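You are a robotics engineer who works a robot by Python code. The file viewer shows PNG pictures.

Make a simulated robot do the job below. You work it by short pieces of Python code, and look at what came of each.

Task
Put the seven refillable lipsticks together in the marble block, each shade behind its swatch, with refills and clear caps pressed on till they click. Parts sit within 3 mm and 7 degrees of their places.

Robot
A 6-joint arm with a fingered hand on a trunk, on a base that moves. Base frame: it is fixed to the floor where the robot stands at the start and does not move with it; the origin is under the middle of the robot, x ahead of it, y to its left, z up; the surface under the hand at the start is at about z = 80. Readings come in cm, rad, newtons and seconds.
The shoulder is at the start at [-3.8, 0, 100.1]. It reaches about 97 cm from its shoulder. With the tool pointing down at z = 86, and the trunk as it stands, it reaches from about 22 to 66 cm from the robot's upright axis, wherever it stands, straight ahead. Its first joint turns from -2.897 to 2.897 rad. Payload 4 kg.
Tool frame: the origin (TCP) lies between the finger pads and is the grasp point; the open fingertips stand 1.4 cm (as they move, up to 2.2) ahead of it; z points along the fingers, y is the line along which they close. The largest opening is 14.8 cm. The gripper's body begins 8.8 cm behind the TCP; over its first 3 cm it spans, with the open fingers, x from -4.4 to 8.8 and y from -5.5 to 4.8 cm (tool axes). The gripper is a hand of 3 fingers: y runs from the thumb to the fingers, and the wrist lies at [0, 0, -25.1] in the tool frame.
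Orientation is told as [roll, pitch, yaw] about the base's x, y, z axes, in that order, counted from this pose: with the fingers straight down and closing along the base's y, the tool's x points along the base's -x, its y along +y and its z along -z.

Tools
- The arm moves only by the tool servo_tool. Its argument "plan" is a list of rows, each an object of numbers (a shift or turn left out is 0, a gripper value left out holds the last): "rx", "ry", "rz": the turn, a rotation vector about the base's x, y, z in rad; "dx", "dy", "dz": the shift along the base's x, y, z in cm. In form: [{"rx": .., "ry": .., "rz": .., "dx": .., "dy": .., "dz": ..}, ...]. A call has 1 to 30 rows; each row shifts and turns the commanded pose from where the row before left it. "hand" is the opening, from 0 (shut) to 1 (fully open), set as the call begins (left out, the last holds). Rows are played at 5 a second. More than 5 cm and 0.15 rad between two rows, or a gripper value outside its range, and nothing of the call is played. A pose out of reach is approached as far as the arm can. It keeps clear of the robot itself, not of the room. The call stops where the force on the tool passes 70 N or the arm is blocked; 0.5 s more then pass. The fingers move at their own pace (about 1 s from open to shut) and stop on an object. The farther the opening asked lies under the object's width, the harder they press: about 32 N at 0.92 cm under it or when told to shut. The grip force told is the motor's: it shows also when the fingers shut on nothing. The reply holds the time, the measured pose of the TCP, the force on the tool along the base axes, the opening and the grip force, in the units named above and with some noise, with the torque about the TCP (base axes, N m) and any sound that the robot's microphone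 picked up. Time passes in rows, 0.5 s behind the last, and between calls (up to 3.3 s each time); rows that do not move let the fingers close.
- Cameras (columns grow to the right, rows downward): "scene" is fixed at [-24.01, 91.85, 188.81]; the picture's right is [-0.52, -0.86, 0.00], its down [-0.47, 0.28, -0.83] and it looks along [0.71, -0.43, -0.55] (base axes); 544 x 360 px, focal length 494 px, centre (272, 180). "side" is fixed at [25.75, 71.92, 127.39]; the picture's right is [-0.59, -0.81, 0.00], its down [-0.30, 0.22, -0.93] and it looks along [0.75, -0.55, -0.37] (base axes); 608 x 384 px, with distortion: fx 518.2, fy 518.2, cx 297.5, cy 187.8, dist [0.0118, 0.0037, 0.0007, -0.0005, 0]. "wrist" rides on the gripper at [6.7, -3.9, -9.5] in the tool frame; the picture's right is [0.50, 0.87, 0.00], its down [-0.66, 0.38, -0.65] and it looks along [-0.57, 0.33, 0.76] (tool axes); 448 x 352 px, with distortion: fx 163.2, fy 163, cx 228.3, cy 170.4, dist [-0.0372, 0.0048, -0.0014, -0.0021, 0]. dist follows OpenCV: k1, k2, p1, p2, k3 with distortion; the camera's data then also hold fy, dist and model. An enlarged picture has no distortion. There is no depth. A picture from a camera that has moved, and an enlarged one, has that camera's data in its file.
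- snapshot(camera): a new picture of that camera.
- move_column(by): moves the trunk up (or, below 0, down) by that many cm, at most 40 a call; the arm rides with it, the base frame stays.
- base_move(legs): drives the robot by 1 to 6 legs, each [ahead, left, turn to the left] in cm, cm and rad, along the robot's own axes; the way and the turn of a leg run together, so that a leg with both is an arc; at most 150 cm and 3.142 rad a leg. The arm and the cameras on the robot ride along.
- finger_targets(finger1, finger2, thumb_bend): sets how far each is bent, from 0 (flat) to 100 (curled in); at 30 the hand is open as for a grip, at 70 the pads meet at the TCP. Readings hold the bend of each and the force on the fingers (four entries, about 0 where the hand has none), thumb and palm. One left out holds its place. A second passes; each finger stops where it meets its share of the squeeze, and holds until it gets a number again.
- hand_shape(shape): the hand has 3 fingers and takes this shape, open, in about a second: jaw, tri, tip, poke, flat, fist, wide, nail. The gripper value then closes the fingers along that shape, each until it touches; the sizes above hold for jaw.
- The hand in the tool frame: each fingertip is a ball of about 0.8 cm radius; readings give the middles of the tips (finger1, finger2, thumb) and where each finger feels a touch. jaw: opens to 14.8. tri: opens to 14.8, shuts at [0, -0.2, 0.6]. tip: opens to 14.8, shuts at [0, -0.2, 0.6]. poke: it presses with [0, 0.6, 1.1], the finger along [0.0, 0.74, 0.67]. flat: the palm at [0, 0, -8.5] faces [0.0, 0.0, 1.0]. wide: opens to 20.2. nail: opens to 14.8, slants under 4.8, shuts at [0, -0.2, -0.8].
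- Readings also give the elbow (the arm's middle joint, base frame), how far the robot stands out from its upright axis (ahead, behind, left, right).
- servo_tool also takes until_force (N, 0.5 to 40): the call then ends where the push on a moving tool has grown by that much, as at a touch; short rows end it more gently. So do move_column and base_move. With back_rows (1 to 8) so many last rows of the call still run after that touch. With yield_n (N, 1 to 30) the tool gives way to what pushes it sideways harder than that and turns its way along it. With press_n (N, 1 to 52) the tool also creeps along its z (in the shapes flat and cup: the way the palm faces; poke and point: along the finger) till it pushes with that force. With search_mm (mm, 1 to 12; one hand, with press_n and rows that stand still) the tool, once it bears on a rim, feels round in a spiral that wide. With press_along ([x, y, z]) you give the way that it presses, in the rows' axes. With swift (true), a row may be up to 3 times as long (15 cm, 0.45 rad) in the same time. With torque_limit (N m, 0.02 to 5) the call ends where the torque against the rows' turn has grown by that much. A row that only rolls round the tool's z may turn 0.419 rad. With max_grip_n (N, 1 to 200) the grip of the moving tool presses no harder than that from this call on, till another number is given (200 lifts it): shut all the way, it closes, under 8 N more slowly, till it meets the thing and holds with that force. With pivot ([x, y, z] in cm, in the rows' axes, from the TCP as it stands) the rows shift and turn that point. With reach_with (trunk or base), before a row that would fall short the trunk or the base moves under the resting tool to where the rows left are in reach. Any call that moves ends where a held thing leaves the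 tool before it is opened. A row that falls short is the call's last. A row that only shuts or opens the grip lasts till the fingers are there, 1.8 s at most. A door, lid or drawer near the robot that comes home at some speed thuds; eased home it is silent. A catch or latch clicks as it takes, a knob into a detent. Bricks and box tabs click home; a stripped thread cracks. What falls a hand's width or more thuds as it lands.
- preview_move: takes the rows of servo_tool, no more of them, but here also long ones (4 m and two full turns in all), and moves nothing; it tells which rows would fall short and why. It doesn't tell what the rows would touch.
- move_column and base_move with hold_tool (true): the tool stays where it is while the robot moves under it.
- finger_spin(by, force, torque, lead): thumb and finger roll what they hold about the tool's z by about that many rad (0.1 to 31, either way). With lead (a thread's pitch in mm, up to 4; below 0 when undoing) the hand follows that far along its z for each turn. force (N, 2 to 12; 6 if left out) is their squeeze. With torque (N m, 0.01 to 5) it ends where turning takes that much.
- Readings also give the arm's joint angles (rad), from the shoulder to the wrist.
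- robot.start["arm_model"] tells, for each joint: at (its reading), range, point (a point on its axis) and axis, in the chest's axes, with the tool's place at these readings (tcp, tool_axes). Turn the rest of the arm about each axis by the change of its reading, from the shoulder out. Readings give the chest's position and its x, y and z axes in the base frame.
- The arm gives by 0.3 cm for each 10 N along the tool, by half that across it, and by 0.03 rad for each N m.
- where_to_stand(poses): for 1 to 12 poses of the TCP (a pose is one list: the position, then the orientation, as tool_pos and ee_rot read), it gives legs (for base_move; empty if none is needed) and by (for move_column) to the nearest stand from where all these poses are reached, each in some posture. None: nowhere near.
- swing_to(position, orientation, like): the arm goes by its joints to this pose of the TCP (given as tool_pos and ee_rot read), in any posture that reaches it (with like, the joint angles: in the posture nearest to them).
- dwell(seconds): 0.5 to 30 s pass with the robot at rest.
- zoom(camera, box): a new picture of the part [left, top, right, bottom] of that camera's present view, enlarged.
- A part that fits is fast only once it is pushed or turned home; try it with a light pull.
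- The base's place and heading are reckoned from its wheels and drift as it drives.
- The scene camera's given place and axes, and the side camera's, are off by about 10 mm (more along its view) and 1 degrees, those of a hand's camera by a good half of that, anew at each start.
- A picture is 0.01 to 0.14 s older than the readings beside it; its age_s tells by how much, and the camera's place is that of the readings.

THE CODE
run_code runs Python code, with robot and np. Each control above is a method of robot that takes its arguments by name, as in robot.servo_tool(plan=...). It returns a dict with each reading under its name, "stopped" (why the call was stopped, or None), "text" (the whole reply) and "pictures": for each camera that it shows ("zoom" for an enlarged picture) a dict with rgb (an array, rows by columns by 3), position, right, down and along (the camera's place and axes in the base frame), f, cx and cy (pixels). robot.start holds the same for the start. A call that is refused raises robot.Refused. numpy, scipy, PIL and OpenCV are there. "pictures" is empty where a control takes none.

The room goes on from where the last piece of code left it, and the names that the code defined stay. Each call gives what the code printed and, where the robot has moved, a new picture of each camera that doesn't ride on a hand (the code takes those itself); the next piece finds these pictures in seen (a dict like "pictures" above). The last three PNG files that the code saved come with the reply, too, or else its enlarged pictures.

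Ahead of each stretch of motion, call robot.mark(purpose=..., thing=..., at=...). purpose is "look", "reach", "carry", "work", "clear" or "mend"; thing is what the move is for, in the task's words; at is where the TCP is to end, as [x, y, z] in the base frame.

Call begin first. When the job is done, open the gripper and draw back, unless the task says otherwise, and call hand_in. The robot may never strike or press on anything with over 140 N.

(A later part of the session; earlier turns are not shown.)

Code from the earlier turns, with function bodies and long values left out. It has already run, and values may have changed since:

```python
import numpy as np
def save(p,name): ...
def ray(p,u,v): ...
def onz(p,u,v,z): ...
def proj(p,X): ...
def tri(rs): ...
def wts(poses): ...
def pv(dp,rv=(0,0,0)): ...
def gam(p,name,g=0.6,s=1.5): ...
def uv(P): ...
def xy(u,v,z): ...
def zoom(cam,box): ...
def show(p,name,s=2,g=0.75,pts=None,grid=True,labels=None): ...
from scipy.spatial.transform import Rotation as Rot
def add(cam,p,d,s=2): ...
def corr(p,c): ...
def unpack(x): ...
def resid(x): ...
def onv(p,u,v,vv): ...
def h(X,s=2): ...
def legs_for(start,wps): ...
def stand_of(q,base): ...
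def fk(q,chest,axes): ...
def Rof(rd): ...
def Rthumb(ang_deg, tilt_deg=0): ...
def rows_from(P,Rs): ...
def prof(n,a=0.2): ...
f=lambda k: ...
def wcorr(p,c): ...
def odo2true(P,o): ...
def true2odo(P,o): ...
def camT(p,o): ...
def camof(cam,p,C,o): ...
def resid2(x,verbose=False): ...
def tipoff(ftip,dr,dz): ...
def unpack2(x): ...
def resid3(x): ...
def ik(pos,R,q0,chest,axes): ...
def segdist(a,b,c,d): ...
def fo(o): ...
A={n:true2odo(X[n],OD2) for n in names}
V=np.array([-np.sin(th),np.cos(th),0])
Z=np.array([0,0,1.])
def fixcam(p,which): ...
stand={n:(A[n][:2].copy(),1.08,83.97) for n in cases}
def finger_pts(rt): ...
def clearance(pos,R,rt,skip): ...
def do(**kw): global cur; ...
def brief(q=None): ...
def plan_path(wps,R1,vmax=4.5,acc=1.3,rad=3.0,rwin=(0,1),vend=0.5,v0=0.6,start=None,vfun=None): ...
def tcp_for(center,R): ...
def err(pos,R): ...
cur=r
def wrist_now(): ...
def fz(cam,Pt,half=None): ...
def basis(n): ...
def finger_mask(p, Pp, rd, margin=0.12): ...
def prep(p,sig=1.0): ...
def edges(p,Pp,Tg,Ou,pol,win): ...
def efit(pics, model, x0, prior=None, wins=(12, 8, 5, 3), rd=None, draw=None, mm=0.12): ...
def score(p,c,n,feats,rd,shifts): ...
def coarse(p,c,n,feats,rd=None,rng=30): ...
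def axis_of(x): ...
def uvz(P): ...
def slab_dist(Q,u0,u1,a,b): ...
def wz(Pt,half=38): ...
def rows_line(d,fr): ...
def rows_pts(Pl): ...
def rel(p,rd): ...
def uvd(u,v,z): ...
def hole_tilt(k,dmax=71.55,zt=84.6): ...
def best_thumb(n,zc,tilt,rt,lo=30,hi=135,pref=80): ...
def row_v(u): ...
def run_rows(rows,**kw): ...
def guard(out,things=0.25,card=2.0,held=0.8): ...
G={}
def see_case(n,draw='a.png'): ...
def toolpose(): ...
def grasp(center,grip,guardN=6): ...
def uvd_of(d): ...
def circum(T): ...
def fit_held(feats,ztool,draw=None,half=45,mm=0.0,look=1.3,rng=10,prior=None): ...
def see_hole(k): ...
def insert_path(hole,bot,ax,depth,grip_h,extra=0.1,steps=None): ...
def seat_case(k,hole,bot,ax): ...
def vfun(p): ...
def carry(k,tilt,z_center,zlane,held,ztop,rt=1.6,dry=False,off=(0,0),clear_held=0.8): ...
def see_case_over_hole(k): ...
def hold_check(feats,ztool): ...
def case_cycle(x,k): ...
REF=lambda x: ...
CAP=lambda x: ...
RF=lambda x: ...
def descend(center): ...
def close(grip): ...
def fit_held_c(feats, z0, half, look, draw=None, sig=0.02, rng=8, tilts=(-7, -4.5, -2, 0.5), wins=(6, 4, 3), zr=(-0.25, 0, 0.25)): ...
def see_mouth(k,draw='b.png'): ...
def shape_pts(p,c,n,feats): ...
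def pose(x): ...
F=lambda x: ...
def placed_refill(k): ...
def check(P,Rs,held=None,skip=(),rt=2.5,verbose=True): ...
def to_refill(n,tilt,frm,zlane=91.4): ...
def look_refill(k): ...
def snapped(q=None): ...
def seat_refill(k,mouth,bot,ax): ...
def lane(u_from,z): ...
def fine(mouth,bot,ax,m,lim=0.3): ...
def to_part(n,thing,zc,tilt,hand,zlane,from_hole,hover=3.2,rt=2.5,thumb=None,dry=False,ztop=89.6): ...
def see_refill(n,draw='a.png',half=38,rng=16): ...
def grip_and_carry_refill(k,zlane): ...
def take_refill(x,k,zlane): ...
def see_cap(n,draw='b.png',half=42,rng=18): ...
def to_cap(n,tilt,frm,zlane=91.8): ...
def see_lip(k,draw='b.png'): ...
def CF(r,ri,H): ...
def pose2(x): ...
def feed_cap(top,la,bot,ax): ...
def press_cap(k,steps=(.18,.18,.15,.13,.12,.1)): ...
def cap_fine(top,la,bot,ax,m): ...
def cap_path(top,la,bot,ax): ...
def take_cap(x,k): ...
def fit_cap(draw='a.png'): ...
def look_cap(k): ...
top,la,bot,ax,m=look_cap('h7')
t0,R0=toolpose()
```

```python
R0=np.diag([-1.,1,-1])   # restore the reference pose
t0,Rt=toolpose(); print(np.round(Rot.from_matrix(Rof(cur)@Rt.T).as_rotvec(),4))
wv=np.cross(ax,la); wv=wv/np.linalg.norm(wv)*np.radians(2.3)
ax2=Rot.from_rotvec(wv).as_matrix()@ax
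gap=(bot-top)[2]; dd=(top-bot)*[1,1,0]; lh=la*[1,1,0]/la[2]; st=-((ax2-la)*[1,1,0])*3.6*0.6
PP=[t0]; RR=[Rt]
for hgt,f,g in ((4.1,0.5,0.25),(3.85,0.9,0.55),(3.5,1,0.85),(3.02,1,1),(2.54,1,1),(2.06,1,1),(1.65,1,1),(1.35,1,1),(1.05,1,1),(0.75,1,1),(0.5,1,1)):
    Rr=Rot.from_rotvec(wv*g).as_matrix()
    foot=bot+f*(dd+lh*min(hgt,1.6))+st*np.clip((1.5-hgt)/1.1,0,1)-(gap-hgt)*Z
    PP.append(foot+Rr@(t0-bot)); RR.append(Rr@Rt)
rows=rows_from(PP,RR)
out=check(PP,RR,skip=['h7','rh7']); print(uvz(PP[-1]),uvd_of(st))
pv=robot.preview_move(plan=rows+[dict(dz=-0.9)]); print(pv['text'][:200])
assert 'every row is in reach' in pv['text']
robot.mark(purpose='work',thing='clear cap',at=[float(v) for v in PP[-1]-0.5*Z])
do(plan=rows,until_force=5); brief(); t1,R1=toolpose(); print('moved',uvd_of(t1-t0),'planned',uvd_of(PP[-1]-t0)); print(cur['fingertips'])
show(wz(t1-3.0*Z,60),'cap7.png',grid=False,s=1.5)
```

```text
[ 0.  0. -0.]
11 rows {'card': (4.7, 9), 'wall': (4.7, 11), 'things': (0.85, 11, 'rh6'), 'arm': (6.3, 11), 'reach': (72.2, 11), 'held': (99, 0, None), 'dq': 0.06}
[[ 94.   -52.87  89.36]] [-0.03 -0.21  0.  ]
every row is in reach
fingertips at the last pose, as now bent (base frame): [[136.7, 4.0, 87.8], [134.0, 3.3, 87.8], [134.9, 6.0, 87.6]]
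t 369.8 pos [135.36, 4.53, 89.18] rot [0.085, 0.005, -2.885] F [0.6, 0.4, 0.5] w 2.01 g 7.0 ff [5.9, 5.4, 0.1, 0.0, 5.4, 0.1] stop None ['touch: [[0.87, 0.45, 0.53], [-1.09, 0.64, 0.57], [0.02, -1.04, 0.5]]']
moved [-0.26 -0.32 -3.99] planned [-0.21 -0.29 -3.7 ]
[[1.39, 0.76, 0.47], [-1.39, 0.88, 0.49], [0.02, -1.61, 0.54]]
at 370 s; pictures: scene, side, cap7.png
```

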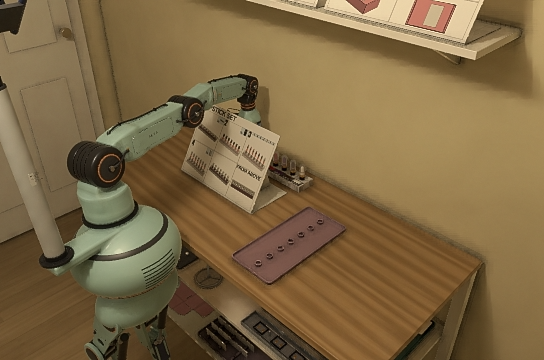

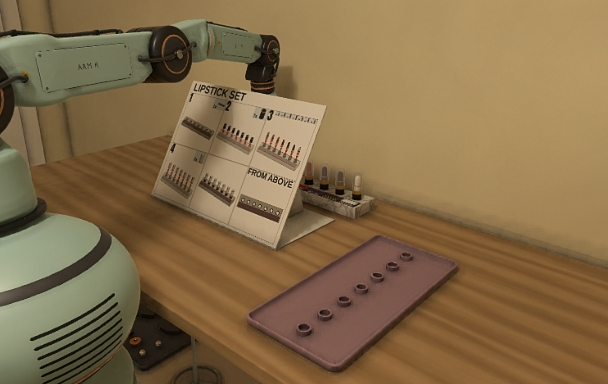

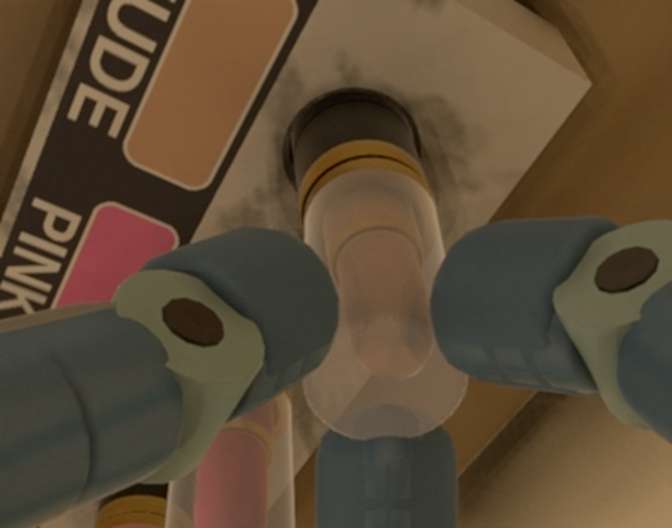

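```python
ok=press_cap('h7',steps=(.15,.13,.12,.1,.1,.08)); print(ok); print(cur['text'])
```

```text
t 371.4 pos [135.33, 4.62, 89.03] rot [0.088, 0.006, -2.884] F [0.5, 1.8, 8.4] w 1.94 g 14.0 ff [12.4, 13.2, 0.1, 0.1, 13.8, 0.1] stop None ['touch: [[0.89, 0.54, 0.49], [-0.89, 0.61, 0.43], [-0.05, -1.04, 0.52]]', 'heard: snap']
pressed [-0.02  0.   -0.31]
True
time: 371.4
tool_pos: [135.33, 4.62, 89.03]
ee_rot: [0.088, 0.006, -2.884]
contact_force: [0.5, 1.8, 8.4]
wrist_torque: [0.05, 0.01, 0.0]
grip_width: 1.94
gripper_force: 14.0
shape: jaw
bend: [66.0, 66.0, 65.0]
finger forces: [12.4, 13.2, 0.1, 0.1, 13.8, 0.1]
fingertips: [[1.36, 0.86, 0.55], [-1.42, 0.76, 0.49], [0.06, -1.5, 0.47]]
touch: [[0.89, 0.54, 0.49], [-0.89, 0.61, 0.43], [-0.05, -1.04, 0.52]]
joint angles: [1.487, 1.443, 0.0, 0.284, 0.093, 1.319, 0.182]
elbow: [119.61, 37.76, 115.7]
joints allow a turn about the tool's z of: [2.793, -3.142]
trunk travel left (down, up): [-29.8, 1.8]
robot x, y, heading: [104.29, 72.04, 0.37]
stands out: [26.0, 26.0, 34.6, 78.4]
chest position: [100.25, 70.62, 115.44]
chest axes: [[0.9274, 0.3601, -0.1013], [-0.362, 0.9322, -0.0007], [0.0942, 0.0373, 0.9949]]
heard: snap
at 371 s; pictures: scene, side, seat.png
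```

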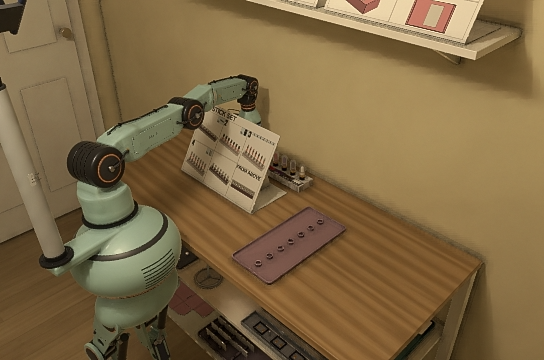

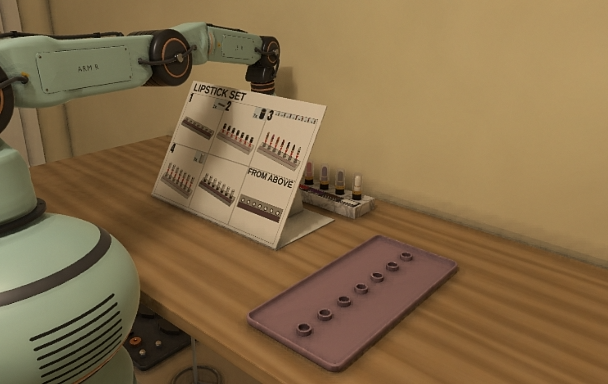

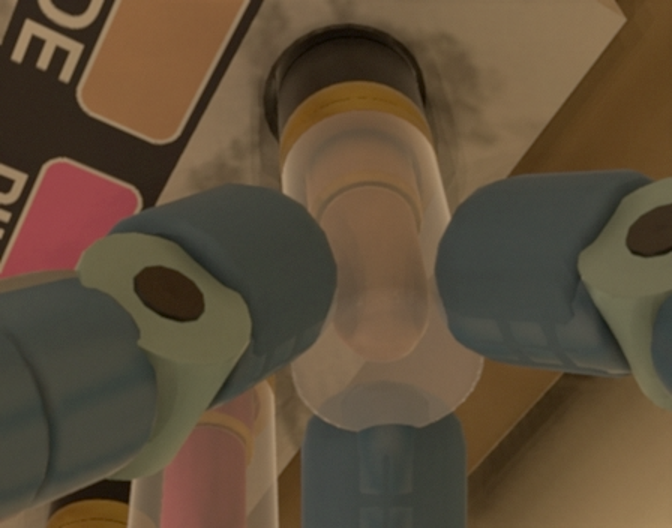

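```python
p0=np.array(cur['tool_pos']); Rc=Rof(cur)
R2=Rthumb(90,7.0)
print(np.degrees(Rot.from_matrix(R2@Rc.T).as_rotvec()))
tgt=np.r_[p0[:2]+0.25*V[:2],93.0]
rows,PP,RR=plan_path([p0+1.6*Z,tgt],R2,rad=1.0,vmax=1.3,rwin=(0.3,1))
out=check(PP,RR,skip=['h7','rh7'])
pv=robot.preview_move(plan=rows); print(pv['text'][:120]); assert 'every row is in reach' in pv['text']
robot.mark(purpose='clear',thing='clear cap',at=[float(v) for v in tgt])
do(plan=[dict(dx=0)],hand=0.212); brief()
assert cur['grip_width']>2.7
run_rows(rows); brief()
pw=robot.snapshot(camera='wrist')['pictures']['wrist']; show(pw,'w.png',grid=False,s=2.2)
show(wz(A['h7']+3*Z,50),'w7.png',grid=False,s=1.5)
```

```text
[-1.98 -0.17  0.18]
4 rows {'card': (4.7, 0), 'wall': (4.7, 0), 'things': (0.84, 0, 'rh6'), 'arm': (5.8, 0), 'reach': (72.3, 0), 'held': (99, 0, None), 'dq': 0.12}
every row is in reach
fingertips at the last pose, as now bent (base frame): [[136.7, 4.2, 92.0], [134.1, 3.5, 92.0], [1
t 373.6 pos [135.27, 4.53, 88.99] rot [0.086, 0.005, -2.885] F [0.2, -0.4, 0.0] w 3.03 g 0.2 ff [0.0, 0.0, 0.0, 0.0, 0.0, 0.1] stop None ['mean force: [0.09, 0.18, 0.29]']
t 374.8 pos [135.21, 4.84, 92.29] rot [0.116, -0.005, -2.878] F [0.7, -0.1, 0.1] w 3.09 g 0.2 ff [0.0, 0.0, 0.1, 0.1, 0.1, 0.0] stop None []
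at 375 s; pictures: scene, side, w.png, w7.png
```

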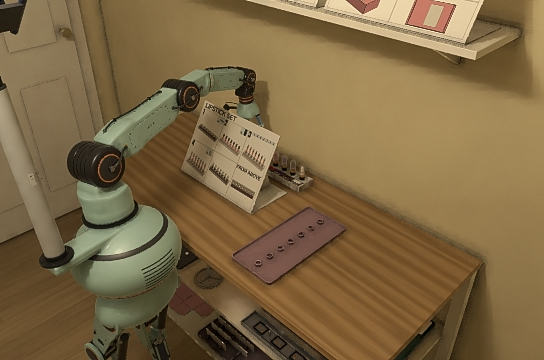

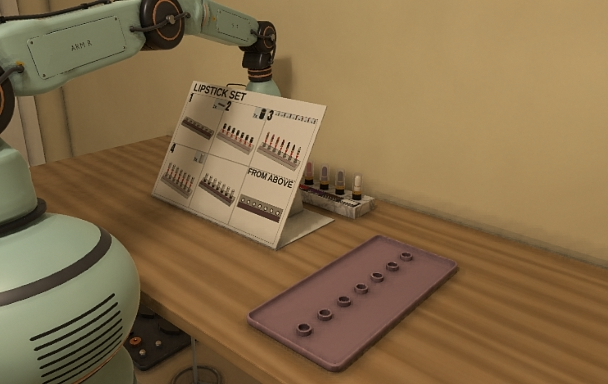

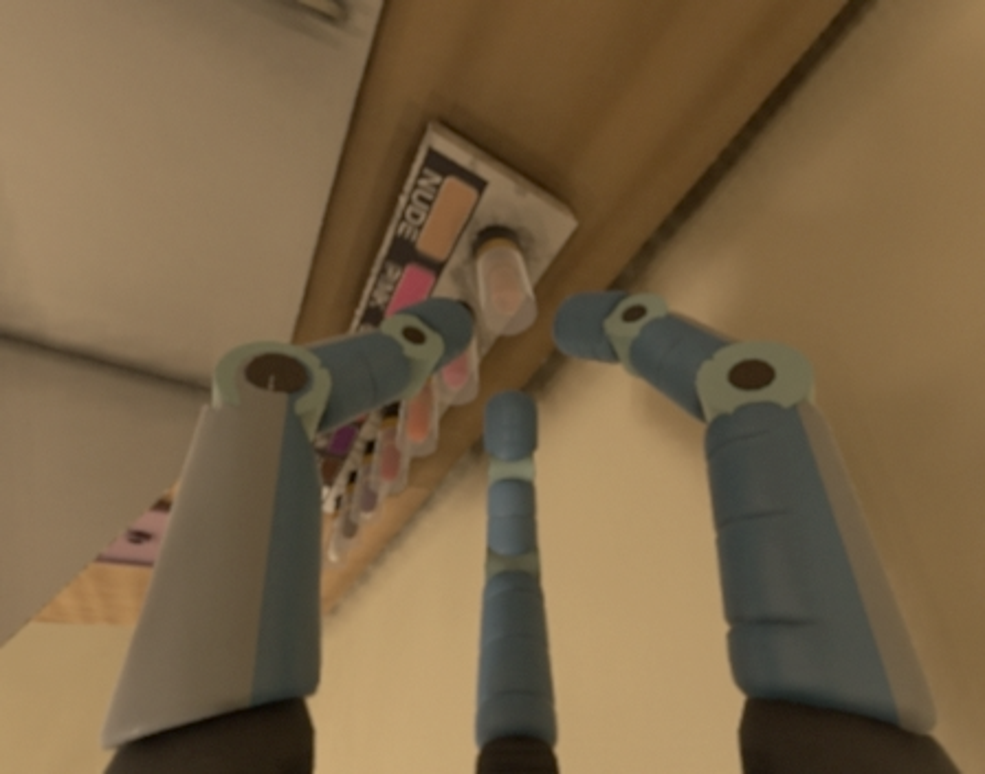

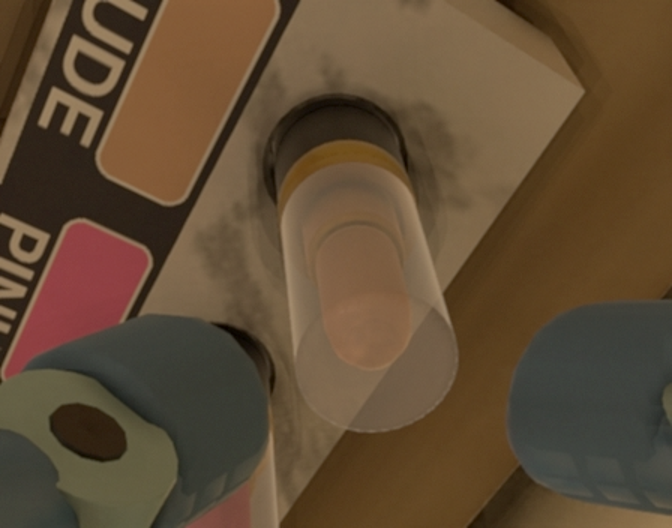

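```python
show(wz(A['h4']+3*Z,50),'row.png',grid=False,s=2)
z=robot.zoom(camera='side',box=[145,75,335,255])['pictures']['zoom']; show(z,'card.png',grid=False,s=2)
z=robot.zoom(camera='side',box=[285,150,389,222])['pictures']['zoom']; show(z,'blk.png',grid=False,s=1.6)
```

```text
at 375 s; pictures: row.png, card.png, blk.png
```

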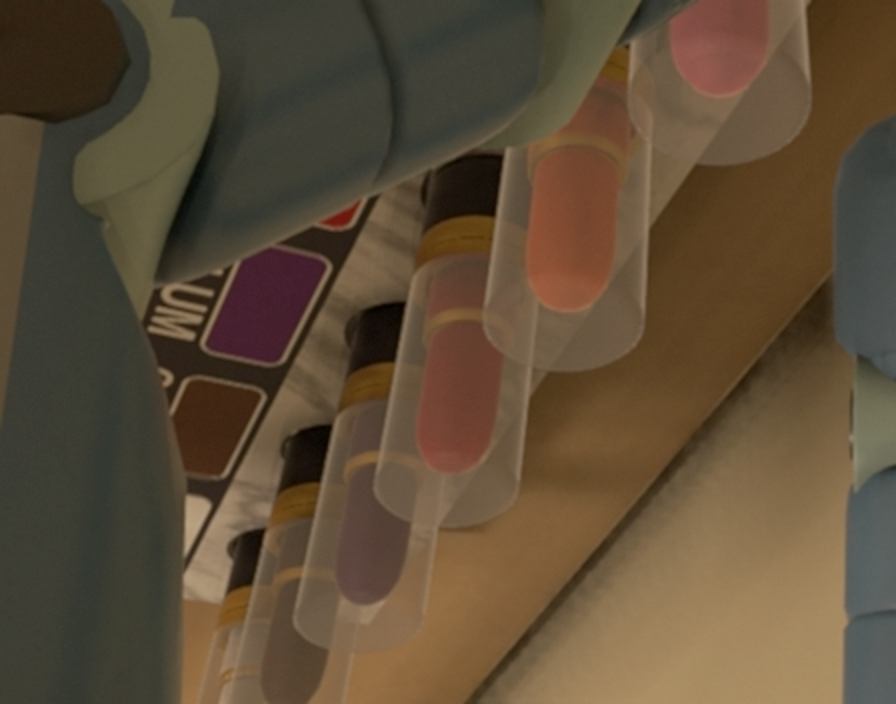

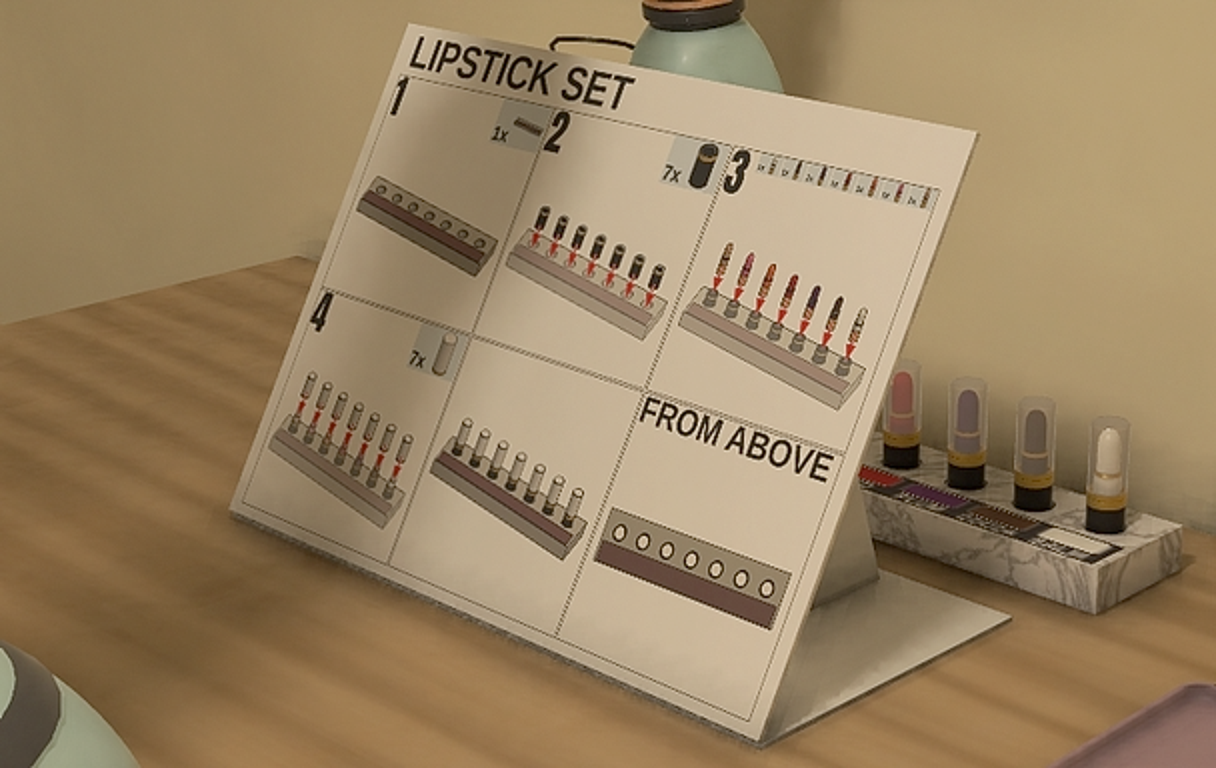

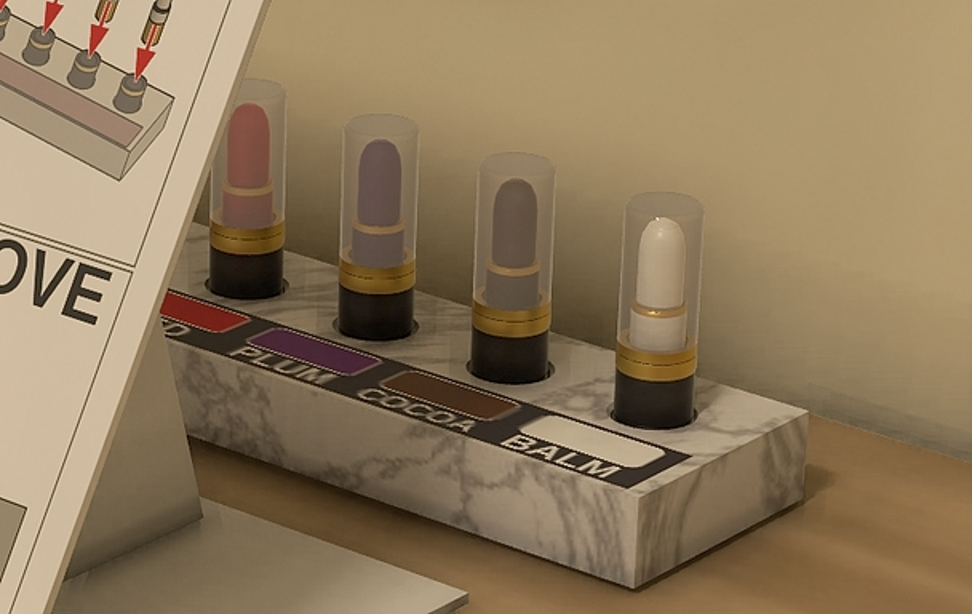

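```python
stand['rh7']=(A['h7'][:2].copy(),1.09,88.85)
Rc=Rof(cur); Rm=Rthumb(90,5.0)
rows,PP,RR=plan_path([xy(88,-52.2,93.4),xy(65.5,-52.1,93.6),xy(58,-50.2,94.2),xy(53,-47.0,95.0)],Rm,rad=4.0,rwin=(0.2,1),vfun=vfun,vend=1.5)
out=check(PP,RR); guard(out)
rows2,PP2,RR2=plan_path([xy(48,-41,97),xy(44,-30,100)],Rthumb(90,0),start=(PP[-1],RR[-1]),rad=5.0,v0=1.2)
out2=check(PP2,RR2,rt=8.2); print(out2)
assert out2['card'][0]>2 and out2['wall'][0]>2 and out2['things'][0]>2
pv=robot.preview_move(plan=rows+rows2) if len(rows+rows2)<=30 else robot.preview_move(plan=rows); print(len(rows),len(rows2),pv['text'][:120]); assert 'every row is in reach' in pv['text']
robot.mark(purpose='clear',thing='lipsticks',at=[float(v) for v in PP2[-1]])
run_rows(rows); brief(); assert cur['stopped'] is None
run_rows(rows2,hand=1.0); brief()
z=robot.zoom(camera='side',box=[285,150,389,222])['pictures']['zoom']; show(z,'blk.png',grid=False,s=1.6)
z=robot.zoom(camera='scene',box=[245,140,335,200])['pictures']['zoom']; show(z,'blk2.png',grid=False,s=1.6)
```

```text
15 rows {'card': (2.5, 14), 'wall': (5.2, 0), 'things': (2.18, 0, 'rh7'), 'arm': (9.3, 0), 'reach': (71.5, 12), 'held': (99, 0, None), 'dq': 0.07}
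7 rows {'card': (3.1, 0), 'wall': (8.4, 0), 'things': (6.49, 0, 'rh1'), 'arm': (14.3, 0), 'reach': (70.6, 0), 'held': (99, 0, None), 'dq': 0.61}
{'card': (np.float64(3.1), 0), 'wall': (np.float64(8.4), 0), 'things': (np.float64(6.49), 0, 'rh1'), 'arm': (np.float64(14.3), 0), 'reach': (np.float64(70.6), 0), 'held': (99, 0, None), 'dq': np.float64(0.61)}
15 7 every row is in reach
fingertips at the last pose, as now bent (base frame): [[83.4, 13.2, 99.6], [79.4, 12.0, 99.5], [8
t 378.2 pos [94.22, -0.46, 95.21] rot [0.09, 0.005, -2.882] F [1.2, 0.4, 1.0] w 3.09 g 0.0 ff [0.0, 0.0, 0.0, 0.1, 0.1, 0.1] stop None []
t 380.0 pos [81.13, 13.78, 100.05] rot [0.005, 0.006, -2.881] F [1.5, 0.2, -0.2] w 14.73 g 0.0 ff [0.0, 0.1, 0.0, 0.1, 0.0, 0.0] stop None []
at 380 s; pictures: scene, side, blk.png, blk2.png
```

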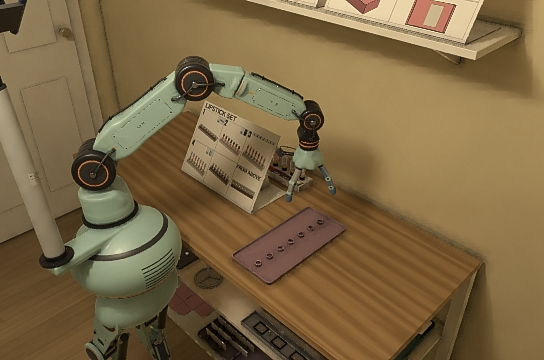

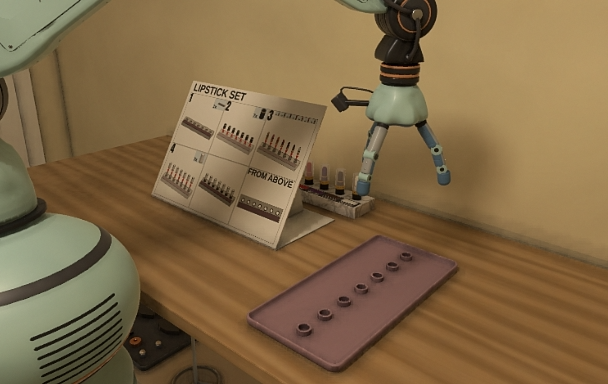

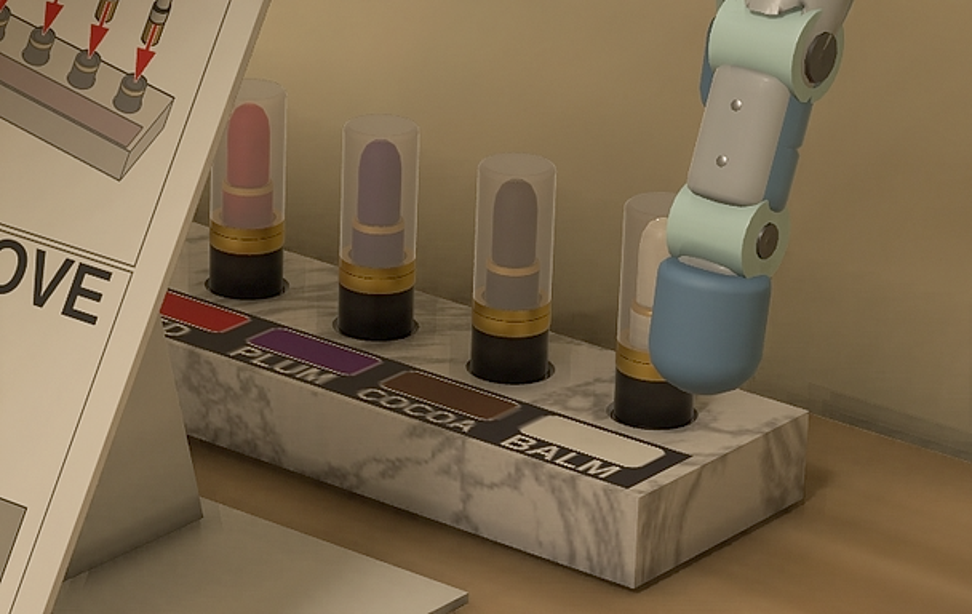

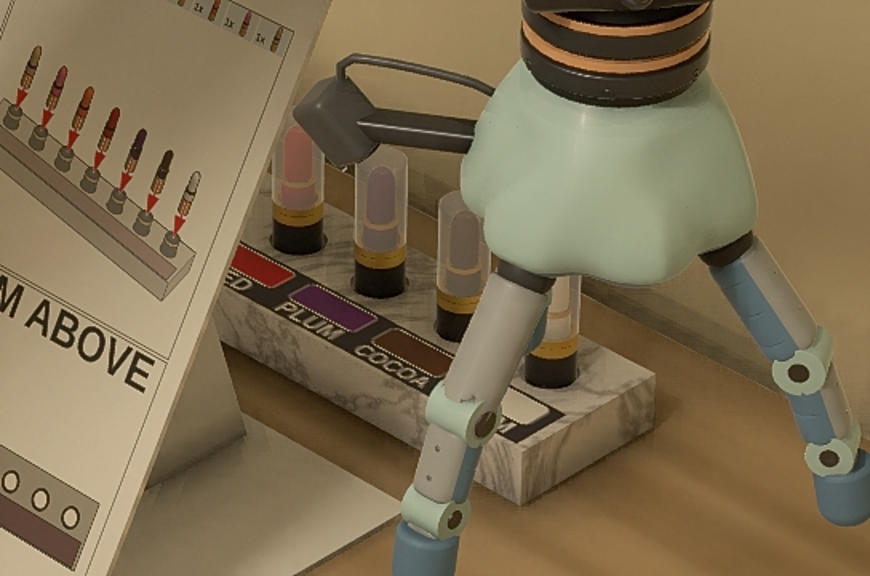

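Request:
hand_in()

```text
Handed in.
```

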